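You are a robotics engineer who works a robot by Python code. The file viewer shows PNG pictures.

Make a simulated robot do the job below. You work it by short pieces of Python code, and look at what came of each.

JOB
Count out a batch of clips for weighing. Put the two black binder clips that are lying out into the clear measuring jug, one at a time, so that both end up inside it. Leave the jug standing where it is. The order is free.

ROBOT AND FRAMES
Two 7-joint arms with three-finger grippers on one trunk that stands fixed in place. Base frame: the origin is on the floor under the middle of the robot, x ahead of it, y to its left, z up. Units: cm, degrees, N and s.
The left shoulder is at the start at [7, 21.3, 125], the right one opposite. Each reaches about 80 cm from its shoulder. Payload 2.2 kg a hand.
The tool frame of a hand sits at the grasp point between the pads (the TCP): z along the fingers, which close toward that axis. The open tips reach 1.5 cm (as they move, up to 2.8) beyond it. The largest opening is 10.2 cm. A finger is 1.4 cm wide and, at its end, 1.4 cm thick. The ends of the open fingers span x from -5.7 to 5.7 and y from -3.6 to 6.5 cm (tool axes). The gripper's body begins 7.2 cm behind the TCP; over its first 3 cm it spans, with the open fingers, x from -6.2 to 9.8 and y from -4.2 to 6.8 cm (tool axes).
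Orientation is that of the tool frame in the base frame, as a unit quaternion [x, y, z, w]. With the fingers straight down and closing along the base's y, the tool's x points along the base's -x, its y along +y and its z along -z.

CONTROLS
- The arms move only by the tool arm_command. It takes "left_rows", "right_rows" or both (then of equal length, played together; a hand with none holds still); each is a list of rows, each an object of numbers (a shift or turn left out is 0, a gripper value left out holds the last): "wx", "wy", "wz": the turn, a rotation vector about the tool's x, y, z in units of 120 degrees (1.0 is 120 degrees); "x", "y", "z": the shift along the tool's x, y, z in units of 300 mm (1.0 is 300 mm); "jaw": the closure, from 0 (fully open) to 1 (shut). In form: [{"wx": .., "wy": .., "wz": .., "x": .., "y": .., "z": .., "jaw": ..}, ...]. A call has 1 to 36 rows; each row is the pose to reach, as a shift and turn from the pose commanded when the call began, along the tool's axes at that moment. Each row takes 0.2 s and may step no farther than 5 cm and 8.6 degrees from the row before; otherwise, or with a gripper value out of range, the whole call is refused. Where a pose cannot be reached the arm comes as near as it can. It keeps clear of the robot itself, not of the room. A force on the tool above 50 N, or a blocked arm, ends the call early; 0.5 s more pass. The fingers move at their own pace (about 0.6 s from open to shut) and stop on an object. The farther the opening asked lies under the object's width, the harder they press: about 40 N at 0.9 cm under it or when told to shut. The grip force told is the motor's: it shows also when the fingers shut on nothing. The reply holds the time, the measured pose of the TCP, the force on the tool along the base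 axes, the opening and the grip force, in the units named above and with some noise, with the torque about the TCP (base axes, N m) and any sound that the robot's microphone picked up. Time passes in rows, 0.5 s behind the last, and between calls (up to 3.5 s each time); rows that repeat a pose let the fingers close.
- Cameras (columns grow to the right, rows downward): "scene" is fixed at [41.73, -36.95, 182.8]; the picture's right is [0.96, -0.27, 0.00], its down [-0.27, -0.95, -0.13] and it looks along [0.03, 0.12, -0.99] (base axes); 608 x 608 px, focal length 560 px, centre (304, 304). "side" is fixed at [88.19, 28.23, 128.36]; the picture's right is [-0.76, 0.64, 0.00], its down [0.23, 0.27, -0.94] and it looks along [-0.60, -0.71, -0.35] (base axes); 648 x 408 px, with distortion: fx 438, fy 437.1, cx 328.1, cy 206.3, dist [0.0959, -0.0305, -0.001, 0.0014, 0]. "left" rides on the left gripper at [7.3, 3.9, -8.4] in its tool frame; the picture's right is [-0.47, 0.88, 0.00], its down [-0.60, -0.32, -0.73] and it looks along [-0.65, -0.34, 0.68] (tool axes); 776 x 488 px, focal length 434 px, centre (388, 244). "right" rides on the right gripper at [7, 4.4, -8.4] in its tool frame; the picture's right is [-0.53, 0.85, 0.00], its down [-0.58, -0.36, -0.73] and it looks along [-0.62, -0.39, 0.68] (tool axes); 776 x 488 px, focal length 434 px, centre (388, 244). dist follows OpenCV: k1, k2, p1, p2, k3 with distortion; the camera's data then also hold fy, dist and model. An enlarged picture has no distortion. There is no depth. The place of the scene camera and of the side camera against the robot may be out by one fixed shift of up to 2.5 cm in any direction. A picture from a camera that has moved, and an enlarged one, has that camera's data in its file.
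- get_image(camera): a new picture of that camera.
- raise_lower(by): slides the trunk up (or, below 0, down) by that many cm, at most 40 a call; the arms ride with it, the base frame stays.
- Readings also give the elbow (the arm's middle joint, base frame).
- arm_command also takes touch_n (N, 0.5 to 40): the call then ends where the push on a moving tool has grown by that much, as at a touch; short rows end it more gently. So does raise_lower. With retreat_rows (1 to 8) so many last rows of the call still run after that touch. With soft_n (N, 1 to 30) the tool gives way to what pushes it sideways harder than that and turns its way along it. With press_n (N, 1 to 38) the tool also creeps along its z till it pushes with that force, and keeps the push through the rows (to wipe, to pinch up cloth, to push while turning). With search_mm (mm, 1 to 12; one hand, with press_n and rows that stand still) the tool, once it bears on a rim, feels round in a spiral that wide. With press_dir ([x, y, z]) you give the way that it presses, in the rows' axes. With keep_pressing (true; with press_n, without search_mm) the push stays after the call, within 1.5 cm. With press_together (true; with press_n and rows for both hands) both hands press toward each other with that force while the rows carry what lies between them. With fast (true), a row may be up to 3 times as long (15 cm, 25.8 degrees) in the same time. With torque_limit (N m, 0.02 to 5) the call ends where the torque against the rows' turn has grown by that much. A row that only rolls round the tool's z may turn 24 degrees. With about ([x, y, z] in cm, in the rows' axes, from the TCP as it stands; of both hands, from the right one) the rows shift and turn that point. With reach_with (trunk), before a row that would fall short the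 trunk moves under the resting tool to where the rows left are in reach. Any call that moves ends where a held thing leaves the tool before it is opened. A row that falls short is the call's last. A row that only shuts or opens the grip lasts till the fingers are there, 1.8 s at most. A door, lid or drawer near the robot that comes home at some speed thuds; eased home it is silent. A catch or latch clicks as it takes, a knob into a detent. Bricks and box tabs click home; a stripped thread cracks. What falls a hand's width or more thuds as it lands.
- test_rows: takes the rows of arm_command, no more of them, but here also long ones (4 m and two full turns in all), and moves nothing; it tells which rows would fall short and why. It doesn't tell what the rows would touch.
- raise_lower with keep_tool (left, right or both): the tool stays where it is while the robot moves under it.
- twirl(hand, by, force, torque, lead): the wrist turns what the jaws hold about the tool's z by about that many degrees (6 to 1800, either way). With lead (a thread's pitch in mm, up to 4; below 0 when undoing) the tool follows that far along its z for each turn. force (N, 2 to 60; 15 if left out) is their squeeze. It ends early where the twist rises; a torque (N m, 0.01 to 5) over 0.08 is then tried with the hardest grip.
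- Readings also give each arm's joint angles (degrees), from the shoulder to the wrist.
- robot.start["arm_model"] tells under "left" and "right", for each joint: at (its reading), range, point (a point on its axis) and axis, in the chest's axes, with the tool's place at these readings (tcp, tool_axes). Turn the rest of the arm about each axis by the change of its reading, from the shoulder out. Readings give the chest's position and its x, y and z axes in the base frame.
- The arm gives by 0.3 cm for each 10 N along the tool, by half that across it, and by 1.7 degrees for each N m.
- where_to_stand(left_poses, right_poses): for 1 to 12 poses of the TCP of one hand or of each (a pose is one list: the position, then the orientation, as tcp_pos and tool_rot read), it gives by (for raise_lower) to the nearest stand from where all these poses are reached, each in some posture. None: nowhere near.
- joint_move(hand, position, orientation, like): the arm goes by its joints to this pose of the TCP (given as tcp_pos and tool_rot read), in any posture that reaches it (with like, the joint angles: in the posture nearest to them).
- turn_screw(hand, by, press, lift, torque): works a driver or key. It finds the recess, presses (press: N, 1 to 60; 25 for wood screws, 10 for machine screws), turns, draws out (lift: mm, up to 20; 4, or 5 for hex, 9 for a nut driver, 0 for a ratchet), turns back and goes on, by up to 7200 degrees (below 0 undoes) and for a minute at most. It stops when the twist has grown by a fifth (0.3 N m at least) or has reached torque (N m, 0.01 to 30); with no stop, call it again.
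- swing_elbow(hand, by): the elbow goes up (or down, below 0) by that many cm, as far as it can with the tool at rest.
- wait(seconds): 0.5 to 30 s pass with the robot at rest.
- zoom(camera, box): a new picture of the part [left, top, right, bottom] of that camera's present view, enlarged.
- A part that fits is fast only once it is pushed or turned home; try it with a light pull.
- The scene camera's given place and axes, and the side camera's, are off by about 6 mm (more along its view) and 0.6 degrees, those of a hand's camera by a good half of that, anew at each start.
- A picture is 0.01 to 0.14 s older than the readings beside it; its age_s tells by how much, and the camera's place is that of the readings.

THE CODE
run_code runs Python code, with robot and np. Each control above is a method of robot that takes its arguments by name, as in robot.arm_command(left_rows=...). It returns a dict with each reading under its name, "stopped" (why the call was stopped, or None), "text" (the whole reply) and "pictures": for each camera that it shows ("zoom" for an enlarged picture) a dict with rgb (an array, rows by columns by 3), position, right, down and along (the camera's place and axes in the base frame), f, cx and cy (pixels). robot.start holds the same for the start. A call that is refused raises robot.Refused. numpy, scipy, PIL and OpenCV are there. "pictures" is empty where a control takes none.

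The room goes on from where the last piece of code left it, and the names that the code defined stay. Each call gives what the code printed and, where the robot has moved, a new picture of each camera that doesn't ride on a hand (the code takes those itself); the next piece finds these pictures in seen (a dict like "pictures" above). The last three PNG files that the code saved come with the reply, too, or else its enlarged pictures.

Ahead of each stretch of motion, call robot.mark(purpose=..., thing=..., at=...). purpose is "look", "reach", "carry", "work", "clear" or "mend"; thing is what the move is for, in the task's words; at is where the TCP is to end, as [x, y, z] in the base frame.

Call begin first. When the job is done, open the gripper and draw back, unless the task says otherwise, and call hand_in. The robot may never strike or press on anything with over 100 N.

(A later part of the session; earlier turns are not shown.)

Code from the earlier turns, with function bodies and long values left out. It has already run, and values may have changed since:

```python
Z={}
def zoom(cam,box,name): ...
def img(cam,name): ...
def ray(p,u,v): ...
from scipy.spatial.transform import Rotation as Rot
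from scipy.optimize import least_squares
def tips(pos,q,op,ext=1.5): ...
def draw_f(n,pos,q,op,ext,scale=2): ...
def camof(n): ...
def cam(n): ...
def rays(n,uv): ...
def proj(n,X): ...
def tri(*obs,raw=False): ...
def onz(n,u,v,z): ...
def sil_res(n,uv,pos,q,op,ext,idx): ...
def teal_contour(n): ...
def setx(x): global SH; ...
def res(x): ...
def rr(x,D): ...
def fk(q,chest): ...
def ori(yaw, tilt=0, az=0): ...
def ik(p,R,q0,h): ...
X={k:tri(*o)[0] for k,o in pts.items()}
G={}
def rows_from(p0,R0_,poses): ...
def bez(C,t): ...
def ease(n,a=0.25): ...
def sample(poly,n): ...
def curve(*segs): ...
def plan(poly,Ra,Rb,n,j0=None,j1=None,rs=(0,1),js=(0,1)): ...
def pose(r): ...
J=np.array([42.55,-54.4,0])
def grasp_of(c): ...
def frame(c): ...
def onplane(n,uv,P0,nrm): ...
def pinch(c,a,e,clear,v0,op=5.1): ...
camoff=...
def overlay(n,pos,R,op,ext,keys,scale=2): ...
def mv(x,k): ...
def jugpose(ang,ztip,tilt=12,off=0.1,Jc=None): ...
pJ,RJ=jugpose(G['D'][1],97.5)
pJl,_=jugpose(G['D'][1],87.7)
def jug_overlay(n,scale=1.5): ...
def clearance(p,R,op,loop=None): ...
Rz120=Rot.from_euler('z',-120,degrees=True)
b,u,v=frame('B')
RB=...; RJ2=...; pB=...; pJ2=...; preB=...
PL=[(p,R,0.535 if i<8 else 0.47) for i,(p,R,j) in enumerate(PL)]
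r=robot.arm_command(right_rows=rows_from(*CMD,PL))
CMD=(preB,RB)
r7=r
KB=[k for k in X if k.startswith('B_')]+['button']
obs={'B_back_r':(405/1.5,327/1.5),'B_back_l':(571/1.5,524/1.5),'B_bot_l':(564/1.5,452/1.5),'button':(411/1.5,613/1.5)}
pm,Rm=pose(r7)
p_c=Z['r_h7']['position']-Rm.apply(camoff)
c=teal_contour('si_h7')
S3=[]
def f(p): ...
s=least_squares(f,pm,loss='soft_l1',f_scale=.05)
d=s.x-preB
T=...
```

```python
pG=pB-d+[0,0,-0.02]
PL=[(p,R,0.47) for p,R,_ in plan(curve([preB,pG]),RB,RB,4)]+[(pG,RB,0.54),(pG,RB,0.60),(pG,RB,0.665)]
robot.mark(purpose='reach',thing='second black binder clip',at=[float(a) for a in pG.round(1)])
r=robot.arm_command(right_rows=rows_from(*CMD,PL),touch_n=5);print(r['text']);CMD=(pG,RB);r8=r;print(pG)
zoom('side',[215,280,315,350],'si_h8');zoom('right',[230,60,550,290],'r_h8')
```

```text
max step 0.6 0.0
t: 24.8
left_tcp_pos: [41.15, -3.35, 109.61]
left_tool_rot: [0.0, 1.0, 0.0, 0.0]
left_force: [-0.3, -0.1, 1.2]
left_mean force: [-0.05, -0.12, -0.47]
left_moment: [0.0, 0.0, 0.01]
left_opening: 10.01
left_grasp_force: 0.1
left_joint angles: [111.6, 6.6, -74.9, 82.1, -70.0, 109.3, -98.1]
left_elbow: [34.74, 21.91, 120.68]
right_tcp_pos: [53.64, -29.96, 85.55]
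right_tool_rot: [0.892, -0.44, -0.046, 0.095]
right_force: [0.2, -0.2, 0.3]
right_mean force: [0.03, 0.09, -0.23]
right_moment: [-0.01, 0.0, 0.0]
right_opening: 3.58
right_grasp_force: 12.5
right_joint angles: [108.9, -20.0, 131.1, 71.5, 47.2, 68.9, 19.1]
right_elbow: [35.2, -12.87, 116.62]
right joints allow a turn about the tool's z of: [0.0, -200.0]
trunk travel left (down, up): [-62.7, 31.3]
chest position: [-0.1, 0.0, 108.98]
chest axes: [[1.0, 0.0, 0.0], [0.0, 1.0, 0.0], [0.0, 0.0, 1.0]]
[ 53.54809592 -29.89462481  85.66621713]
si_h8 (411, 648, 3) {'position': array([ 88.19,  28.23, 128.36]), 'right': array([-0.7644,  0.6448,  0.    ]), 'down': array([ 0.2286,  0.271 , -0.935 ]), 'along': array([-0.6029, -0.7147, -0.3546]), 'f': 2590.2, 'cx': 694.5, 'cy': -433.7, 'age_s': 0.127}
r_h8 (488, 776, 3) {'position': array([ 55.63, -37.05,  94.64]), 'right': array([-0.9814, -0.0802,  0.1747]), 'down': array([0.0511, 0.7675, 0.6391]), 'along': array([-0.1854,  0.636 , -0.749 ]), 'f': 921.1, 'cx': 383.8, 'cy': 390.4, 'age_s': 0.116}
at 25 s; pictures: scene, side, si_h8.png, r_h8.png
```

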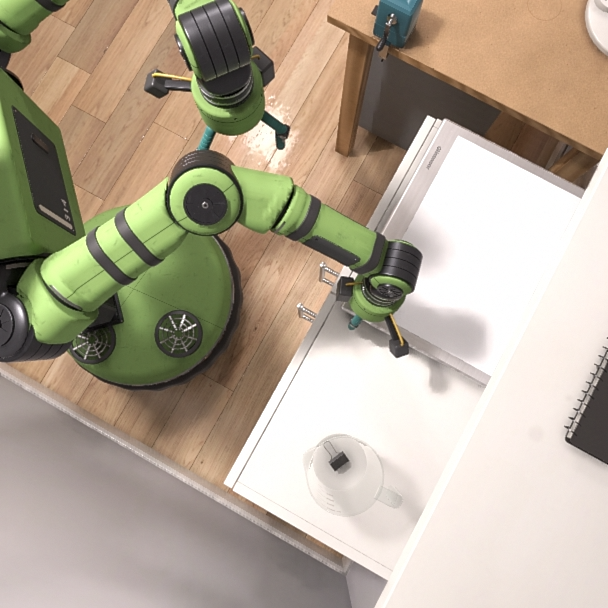

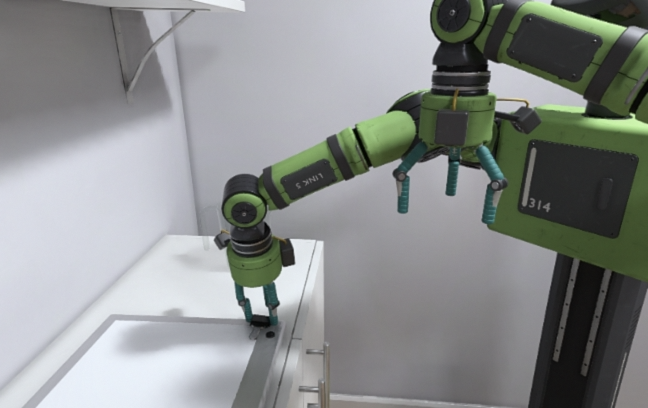

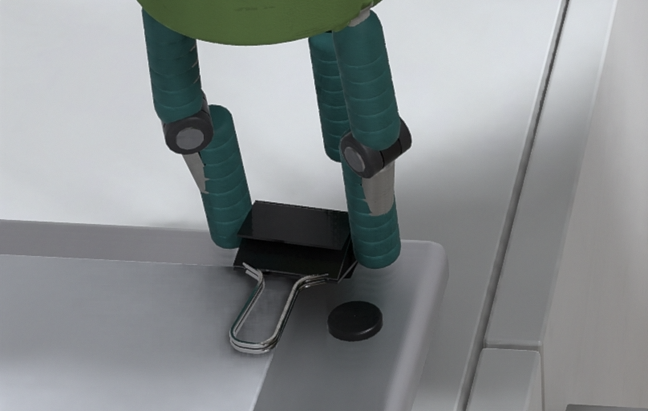

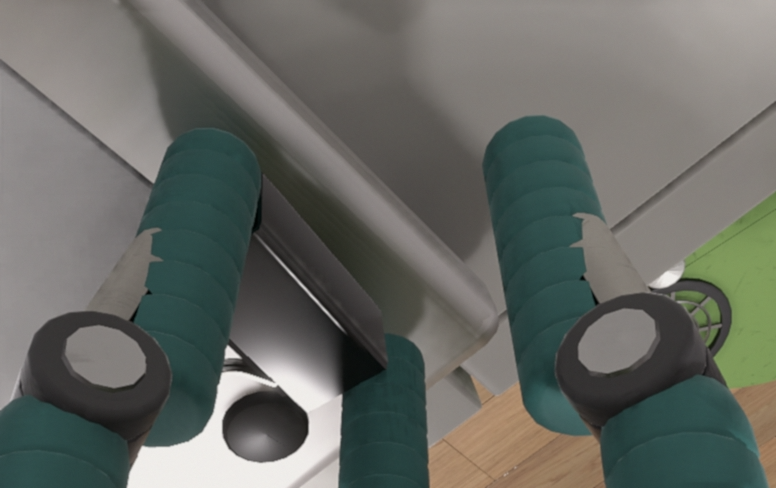

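```python
pJ2,RJ2=jugpose(G['B'][1],97.5);RJ2=RJ2*Rz120;pJ2=pJ2-[0.1,0,0]
pJ2l=pJ2-[0,0,9.9]
poly=curve([pG,pG+[0,0,11],[51,-39,103],[46.5,-47.5,103]],[[46.5,-47.5,103],[44.7,-50.9,103],pJ2+[0,0,3],pJ2])
PL=plan(poly,RB,RJ2,15)
t=robot.test_rows(right_rows=rows_from(*CMD,PL+[(pJ2l,RJ2,None)]))['text'];print(t)
if 'every row' in t:
    robot.mark(purpose='carry',thing='second black binder clip',at=[float(a) for a in pJ2l.round(1)])
    r=robot.arm_command(right_rows=rows_from(*CMD,PL));print(r['text']);CMD=(pJ2,RJ2);r9=r;print(pJ2)
    img('right','r9');zoom('side',[170,150,330,285],'si_h9');jug_overlay('r9')
    print(clearance(pose(r)[0]-[0,0,9.9],RJ2,4.6))
```

```text
max step 3.42 0.0
every row is in reach
t: 28.1
left_tcp_pos: [41.16, -3.36, 109.61]
left_tool_rot: [-0.001, 1.0, 0.0, 0.0]
left_force: [0.8, -0.8, 0.1]
left_moment: [0.02, 0.03, 0.02]
left_opening: 10.01
left_grasp_force: 0.1
left_joint angles: [111.6, 6.6, -74.9, 82.1, -70.0, 109.3, -98.1]
left_elbow: [34.74, 21.91, 120.68]
right_tcp_pos: [42.11, -54.61, 100.37]
right_tool_rot: [0.892, -0.44, -0.046, 0.095]
right_force: [0.0, -0.1, -0.2]
right_moment: [0.03, 0.01, 0.0]
right_opening: 3.49
right_grasp_force: 15.3
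right_joint angles: [125.9, 7.8, 116.8, 70.3, 32.5, 75.4, -8.7]
right_elbow: [31.91, -27.96, 125.37]
right joints allow a turn about the tool's z of: [200.0, -180.0]
trunk travel left (down, up): [-62.7, 31.3]
chest position: [0.07, 0.08, 108.95]
chest axes: [[1.0, 0.0, -0.0001], [0.0, 1.0, 0.0001], [0.0001, -0.0001, 1.0]]
[ 41.98338211 -54.76014754 100.50909848]
r9 {'position': array([ 44.35, -61.85, 109.41]), 'right': array([-0.9814, -0.0796,  0.1748]), 'down': array([0.0517, 0.767 , 0.6395]), 'along': array([-0.185 ,  0.6367, -0.7486]), 'f': 434.1, 'cx': 388.0, 'cy': 244.0, 'age_s': 0.103}
si_h9 (411, 648, 3) {'position': array([ 88.19,  28.23, 128.36]), 'right': array([-0.7644,  0.6448,  0.    ]), 'down': array([ 0.2286,  0.271 , -0.935 ]), 'along': array([-0.6029, -0.7147, -0.3546]), 'f': 1332.5, 'cx': 559.1, 'cy': 171.2, 'age_s': 0.114}
[(88.4, 0.59), (93.3, 0.86), (98.1, 2.68), (87.4, 1.78), (92.1, 0.67), (97.2, 0.93), (87.4, 1.98), (92.1, 0.85), (97.2, 1.08)]
at 28 s; pictures: scene, side, r9.png, si_h9.png, r9_j.png
```

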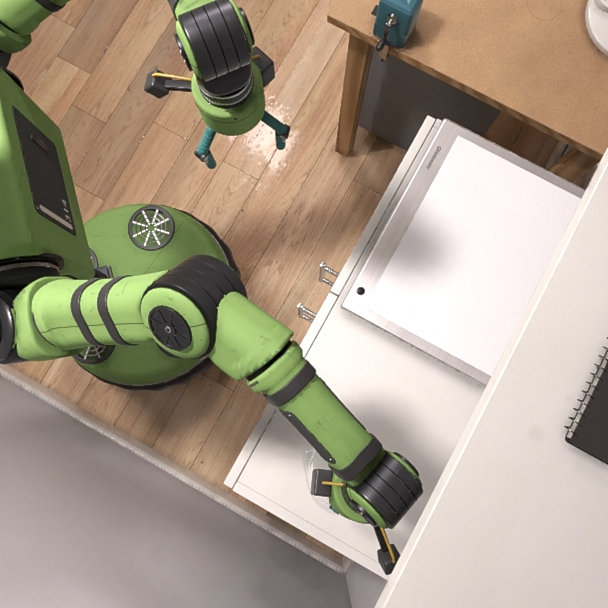

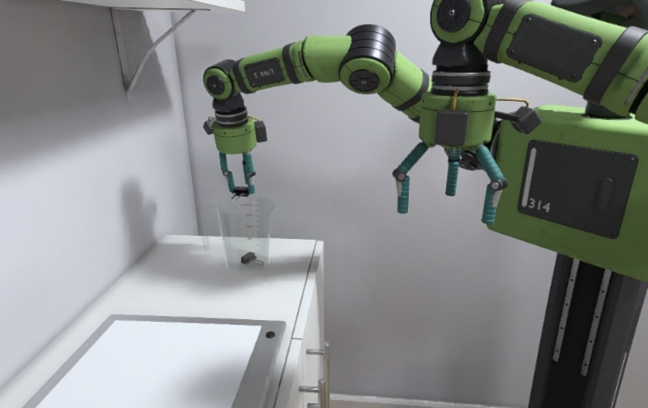

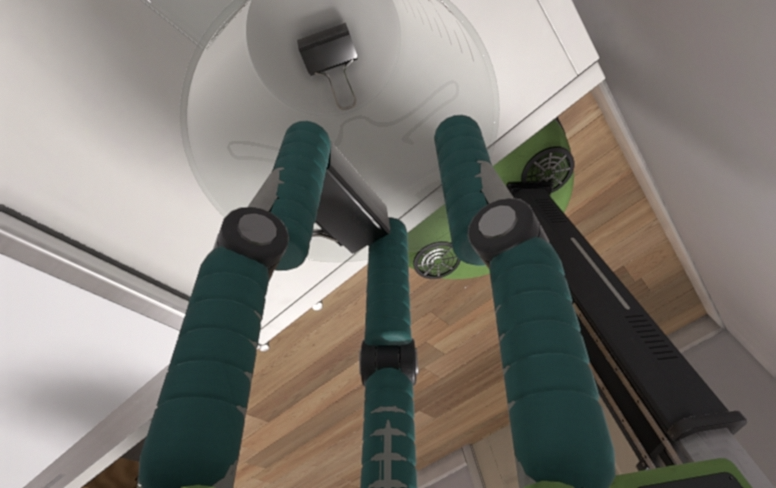

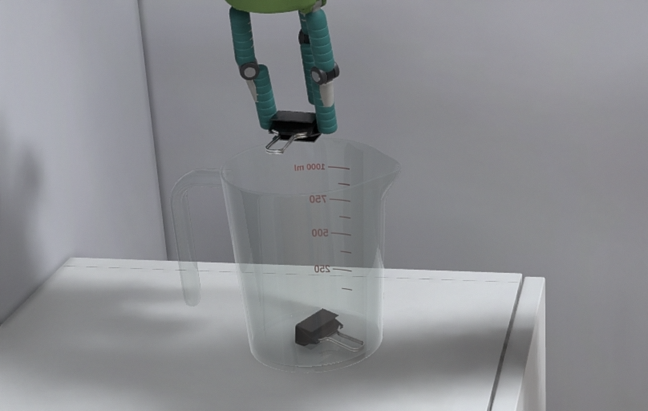

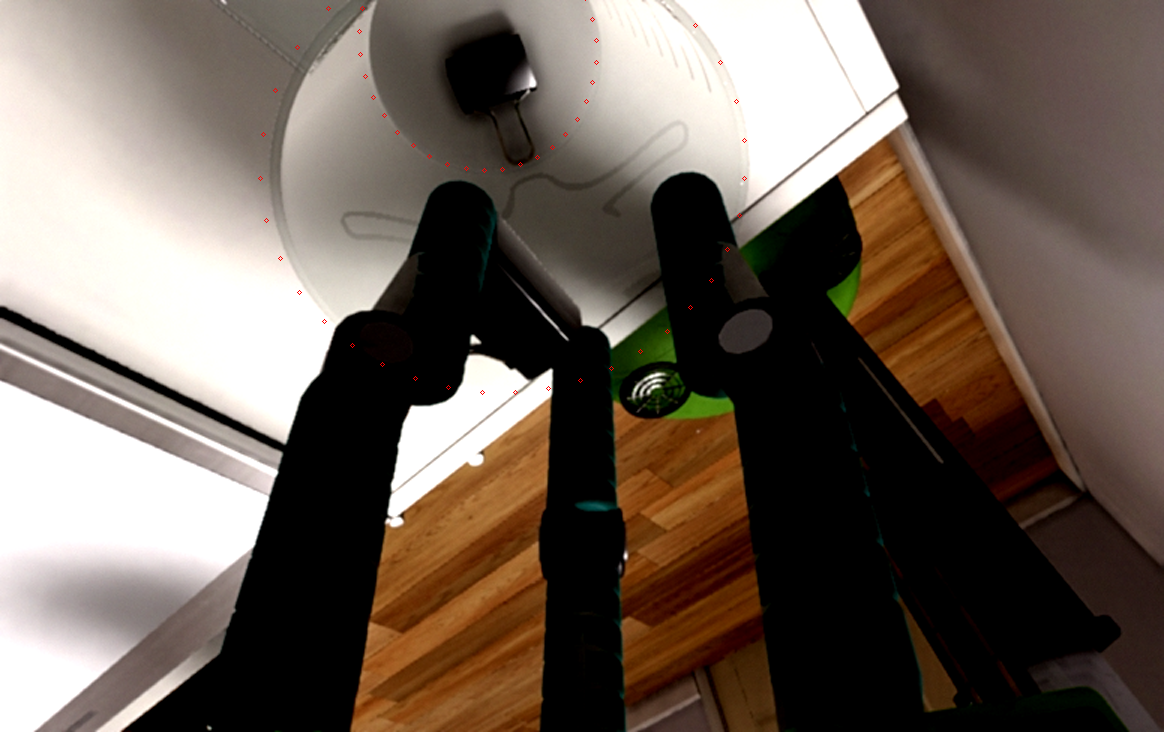

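```python
pJ2l=pJ2+[-0.24,-0.1,-9.7]
PL=plan(curve([pJ2,pJ2+[-0.24,-0.1,-2],pJ2l]),RJ2,RJ2,7)
robot.mark(purpose='carry',thing='second black binder clip',at=[float(a) for a in pJ2l.round(1)])
r=robot.arm_command(right_rows=rows_from(*CMD,PL));print(r['stopped'],r['right_tcp_pos'],r['right_force'],r['right_opening']);CMD=(pJ2l,RJ2)
if not r['stopped'] and np.linalg.norm(r['right_force'])<4:
    robot.mark(purpose='clear',thing='second black binder clip',at=[float(a) for a in pJ2l.round(1)])
    r=robot.arm_command(right_rows=[dict(jaw=0.535),dict(jaw=0.535)]);print(r['text'])
img('right','r10');zoom('side',[170,150,330,285],'si_h10')
```

```text
max step 1.84 0.0
None [41.68, -54.8, 90.68] [-0.4, 0.7, -0.3] 3.49
t: 30.9
left_tcp_pos: [41.15, -3.34, 109.61]
left_tool_rot: [-0.001, 1.0, 0.0, 0.0]
left_force: [0.8, -0.3, 0.5]
left_mean force: [-0.12, -0.26, 0.27]
left_moment: [0.01, -0.02, -0.04]
left_opening: 10.01
left_grasp_force: 0.0
left_joint angles: [111.5, 6.6, -74.9, 82.2, -70.0, 109.3, -98.1]
left_elbow: [34.74, 21.91, 120.68]
right_tcp_pos: [41.69, -54.8, 90.66]
right_tool_rot: [0.892, -0.44, -0.046, 0.095]
right_force: [0.8, -0.8, 0.2]
right_mean force: [-0.18, -0.01, 0.28]
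right_moment: [0.0, -0.01, 0.02]
right_opening: 4.51
right_grasp_force: 0.2
right_joint angles: [118.6, 9.5, 123.0, 76.6, 36.9, 62.4, -10.1]
right_elbow: [33.43, -28.73, 121.38]
right joints allow a turn about the tool's z of: [200.0, -180.0]
trunk travel left (down, up): [-62.7, 31.3]
chest position: [-0.02, -0.1, 108.91]
chest axes: [[1.0, 0.0, 0.0], [0.0, 1.0, 0.0], [0.0, 0.0, 1.0]]
r10 {'position': array([ 43.89, -61.94,  99.8 ]), 'right': array([-0.9813, -0.0797,  0.1751]), 'down': array([0.0516, 0.768 , 0.6385]), 'along': array([-0.1852,  0.6356, -0.7495]), 'f': 434.1, 'cx': 388.0, 'cy': 244.0, 'age_s': 0.098}
si_h10 (411, 648, 3) {'position': array([ 88.19,  28.23, 128.36]), 'right': array([-0.7644,  0.6448,  0.    ]), 'down': array([ 0.2286,  0.271 , -0.935 ]), 'along': array([-0.6029, -0.7147, -0.3546]), 'f': 1332.5, 'cx': 559.1, 'cy': 171.2, 'age_s': 0.108}
at 31 s; pictures: scene, side, r10.png, si_h10.png
```

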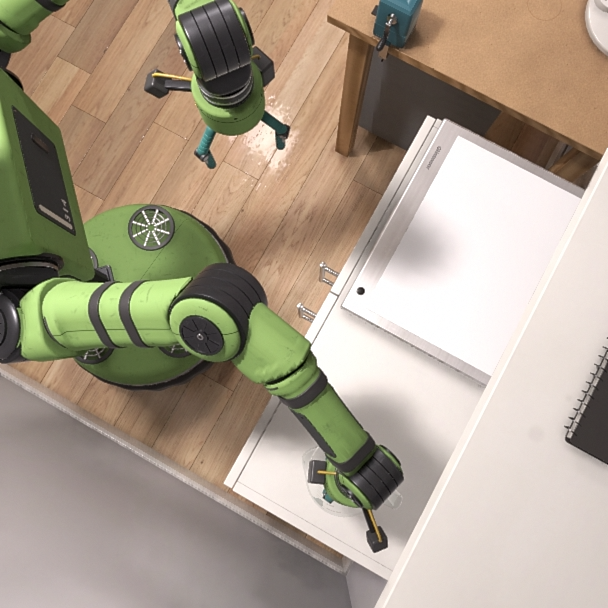

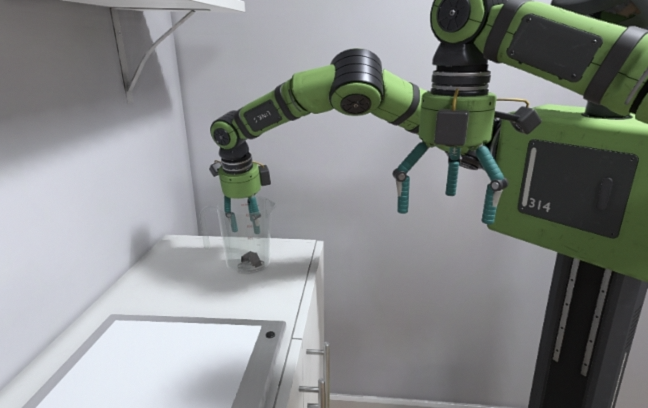

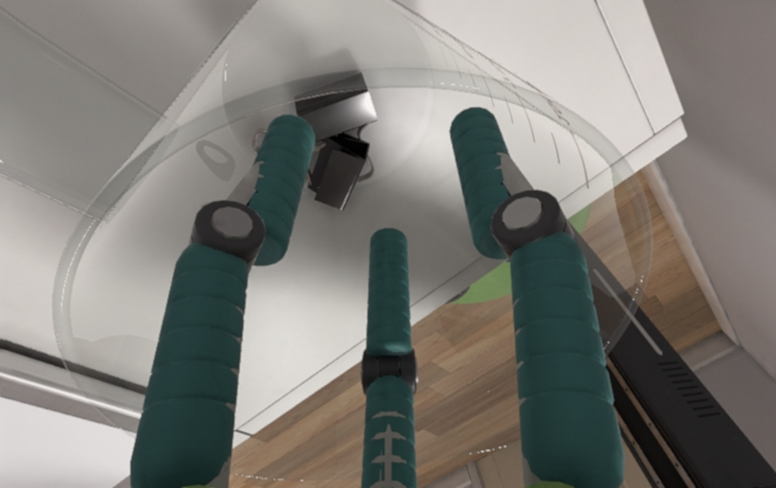

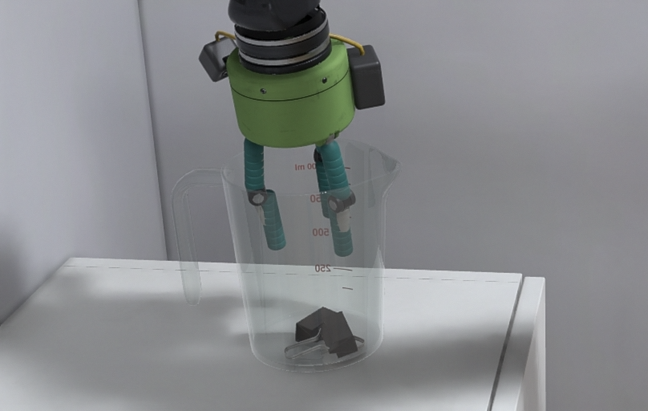

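```python
top=pJ2l+[0.15,0.1,8.5];end=np.array([31,-48,106.])
PL=plan(curve([pJ2l,top],[top,top+[0,0,5],end]),RJ2,RJ2,12)
PL=[(p,R,float(0.535*np.clip((105.6-p[2])/3.6,0,1))) for p,R,_ in PL]
for p,R,j in PL:print(p.round(1),round(j,2))
t=robot.test_rows(right_rows=rows_from(*CMD,PL))['text'];print(t)
if 'every row' in t:
    robot.mark(purpose='clear',thing='clear measuring jug',at=[float(a) for a in end])
    r=robot.arm_command(right_rows=rows_from(*CMD,PL));print(r['text']);CMD=(end,RJ2)
    zoom('scene',[285,410,415,540],'sc_jugE');zoom('side',[180,180,300,290],'si_jugE')
```

```text
max step 2.67 0.0
[ 41.8 -54.9  91.3] 0.54
[ 41.8 -54.8  92.6] 0.54
[ 41.8 -54.8  94.8] 0.54
[ 41.9 -54.8  97.5] 0.54
[ 41.8 -54.7 100.1] 0.54
[ 40.6 -54.  102.4] 0.48
[ 38.7 -52.8 103.8] 0.27
[ 36.6 -51.4 104.7] 0.14
[ 34.4 -50.1 105.3] 0.04
[ 32.5 -48.9 105.7] 0.0
[ 31.4 -48.2 105.9] 0.0
[ 31. -48. 106.] 0.0
every row is in reach
t: 33.9
left_tcp_pos: [41.15, -3.35, 109.61]
left_tool_rot: [0.0, 1.0, 0.0, 0.0]
left_force: [-0.3, 0.2, -0.3]
left_moment: [0.01, 0.01, -0.01]
left_opening: 10.01
left_grasp_force: 0.1
left_joint angles: [111.5, 6.6, -74.9, 82.2, -70.0, 109.2, -98.1]
left_elbow: [34.74, 21.91, 120.68]
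right_tcp_pos: [30.93, -47.95, 105.92]
right_tool_rot: [0.892, -0.439, -0.044, 0.096]
right_force: [-0.4, 0.1, 1.2]
right_moment: [0.0, 0.01, 0.01]
right_opening: 9.95
right_grasp_force: 0.1
right_joint angles: [142.4, -9.5, 110.9, 103.5, 28.2, 69.2, -20.4]
right_elbow: [26.15, -18.69, 132.07]
right joints allow a turn about the tool's z of: [220.0, -190.0]
trunk travel left (down, up): [-62.7, 31.3]
chest position: [-0.01, -0.1, 108.95]
chest axes: [[1.0, 0.0, -0.0001], [0.0, 1.0, 0.0], [0.0001, 0.0, 1.0]]
sc_jugE (608, 608, 3) {'position': array([ 41.73, -36.95, 182.8 ]), 'right': array([ 0.962 , -0.2731,  0.    ]), 'down': array([-0.2709, -0.9543, -0.1263]), 'along': array([ 0.0345,  0.1215, -0.992 ]), 'f': 2617.4, 'cx': 88.9, 'cy': -495.8, 'age_s': 0.108}
si_jugE (411, 648, 3) {'position': array([ 88.19,  28.23, 128.36]), 'right': array([-0.7644,  0.6448,  0.    ]), 'down': array([ 0.2286,  0.271 , -0.935 ]), 'along': array([-0.6029, -0.7147, -0.3546]), 'f': 1636.2, 'cx': 650.3, 'cy': 98.2, 'age_s': 0.102}
at 34 s; pictures: scene, side, sc_jugE.png, si_jugE.png
```

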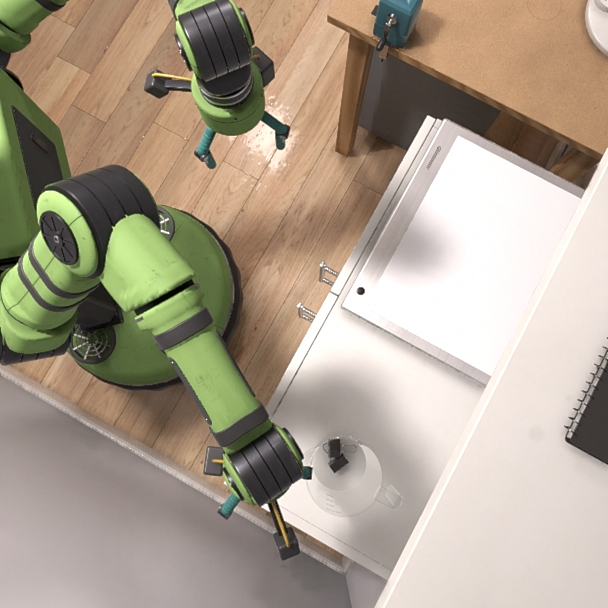

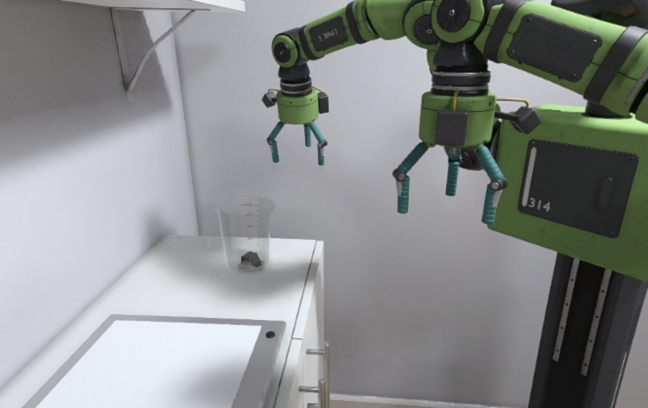

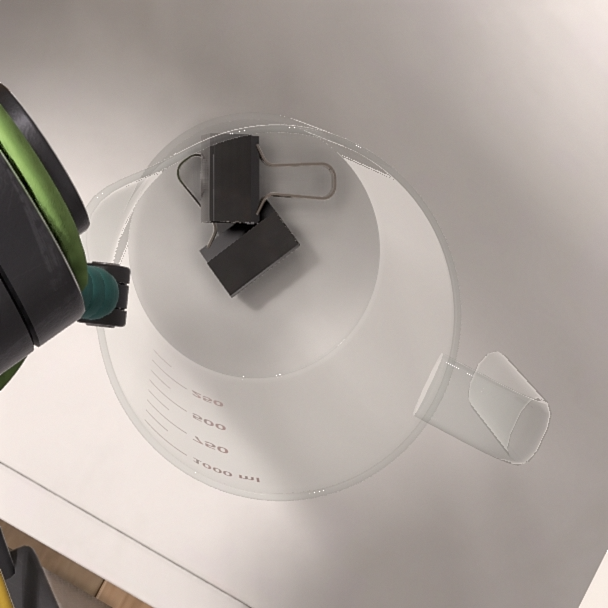

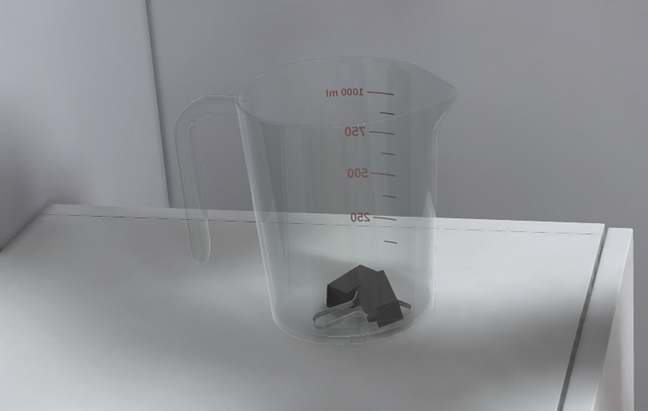

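Request:
hand_in()

```text
Handed in.
```

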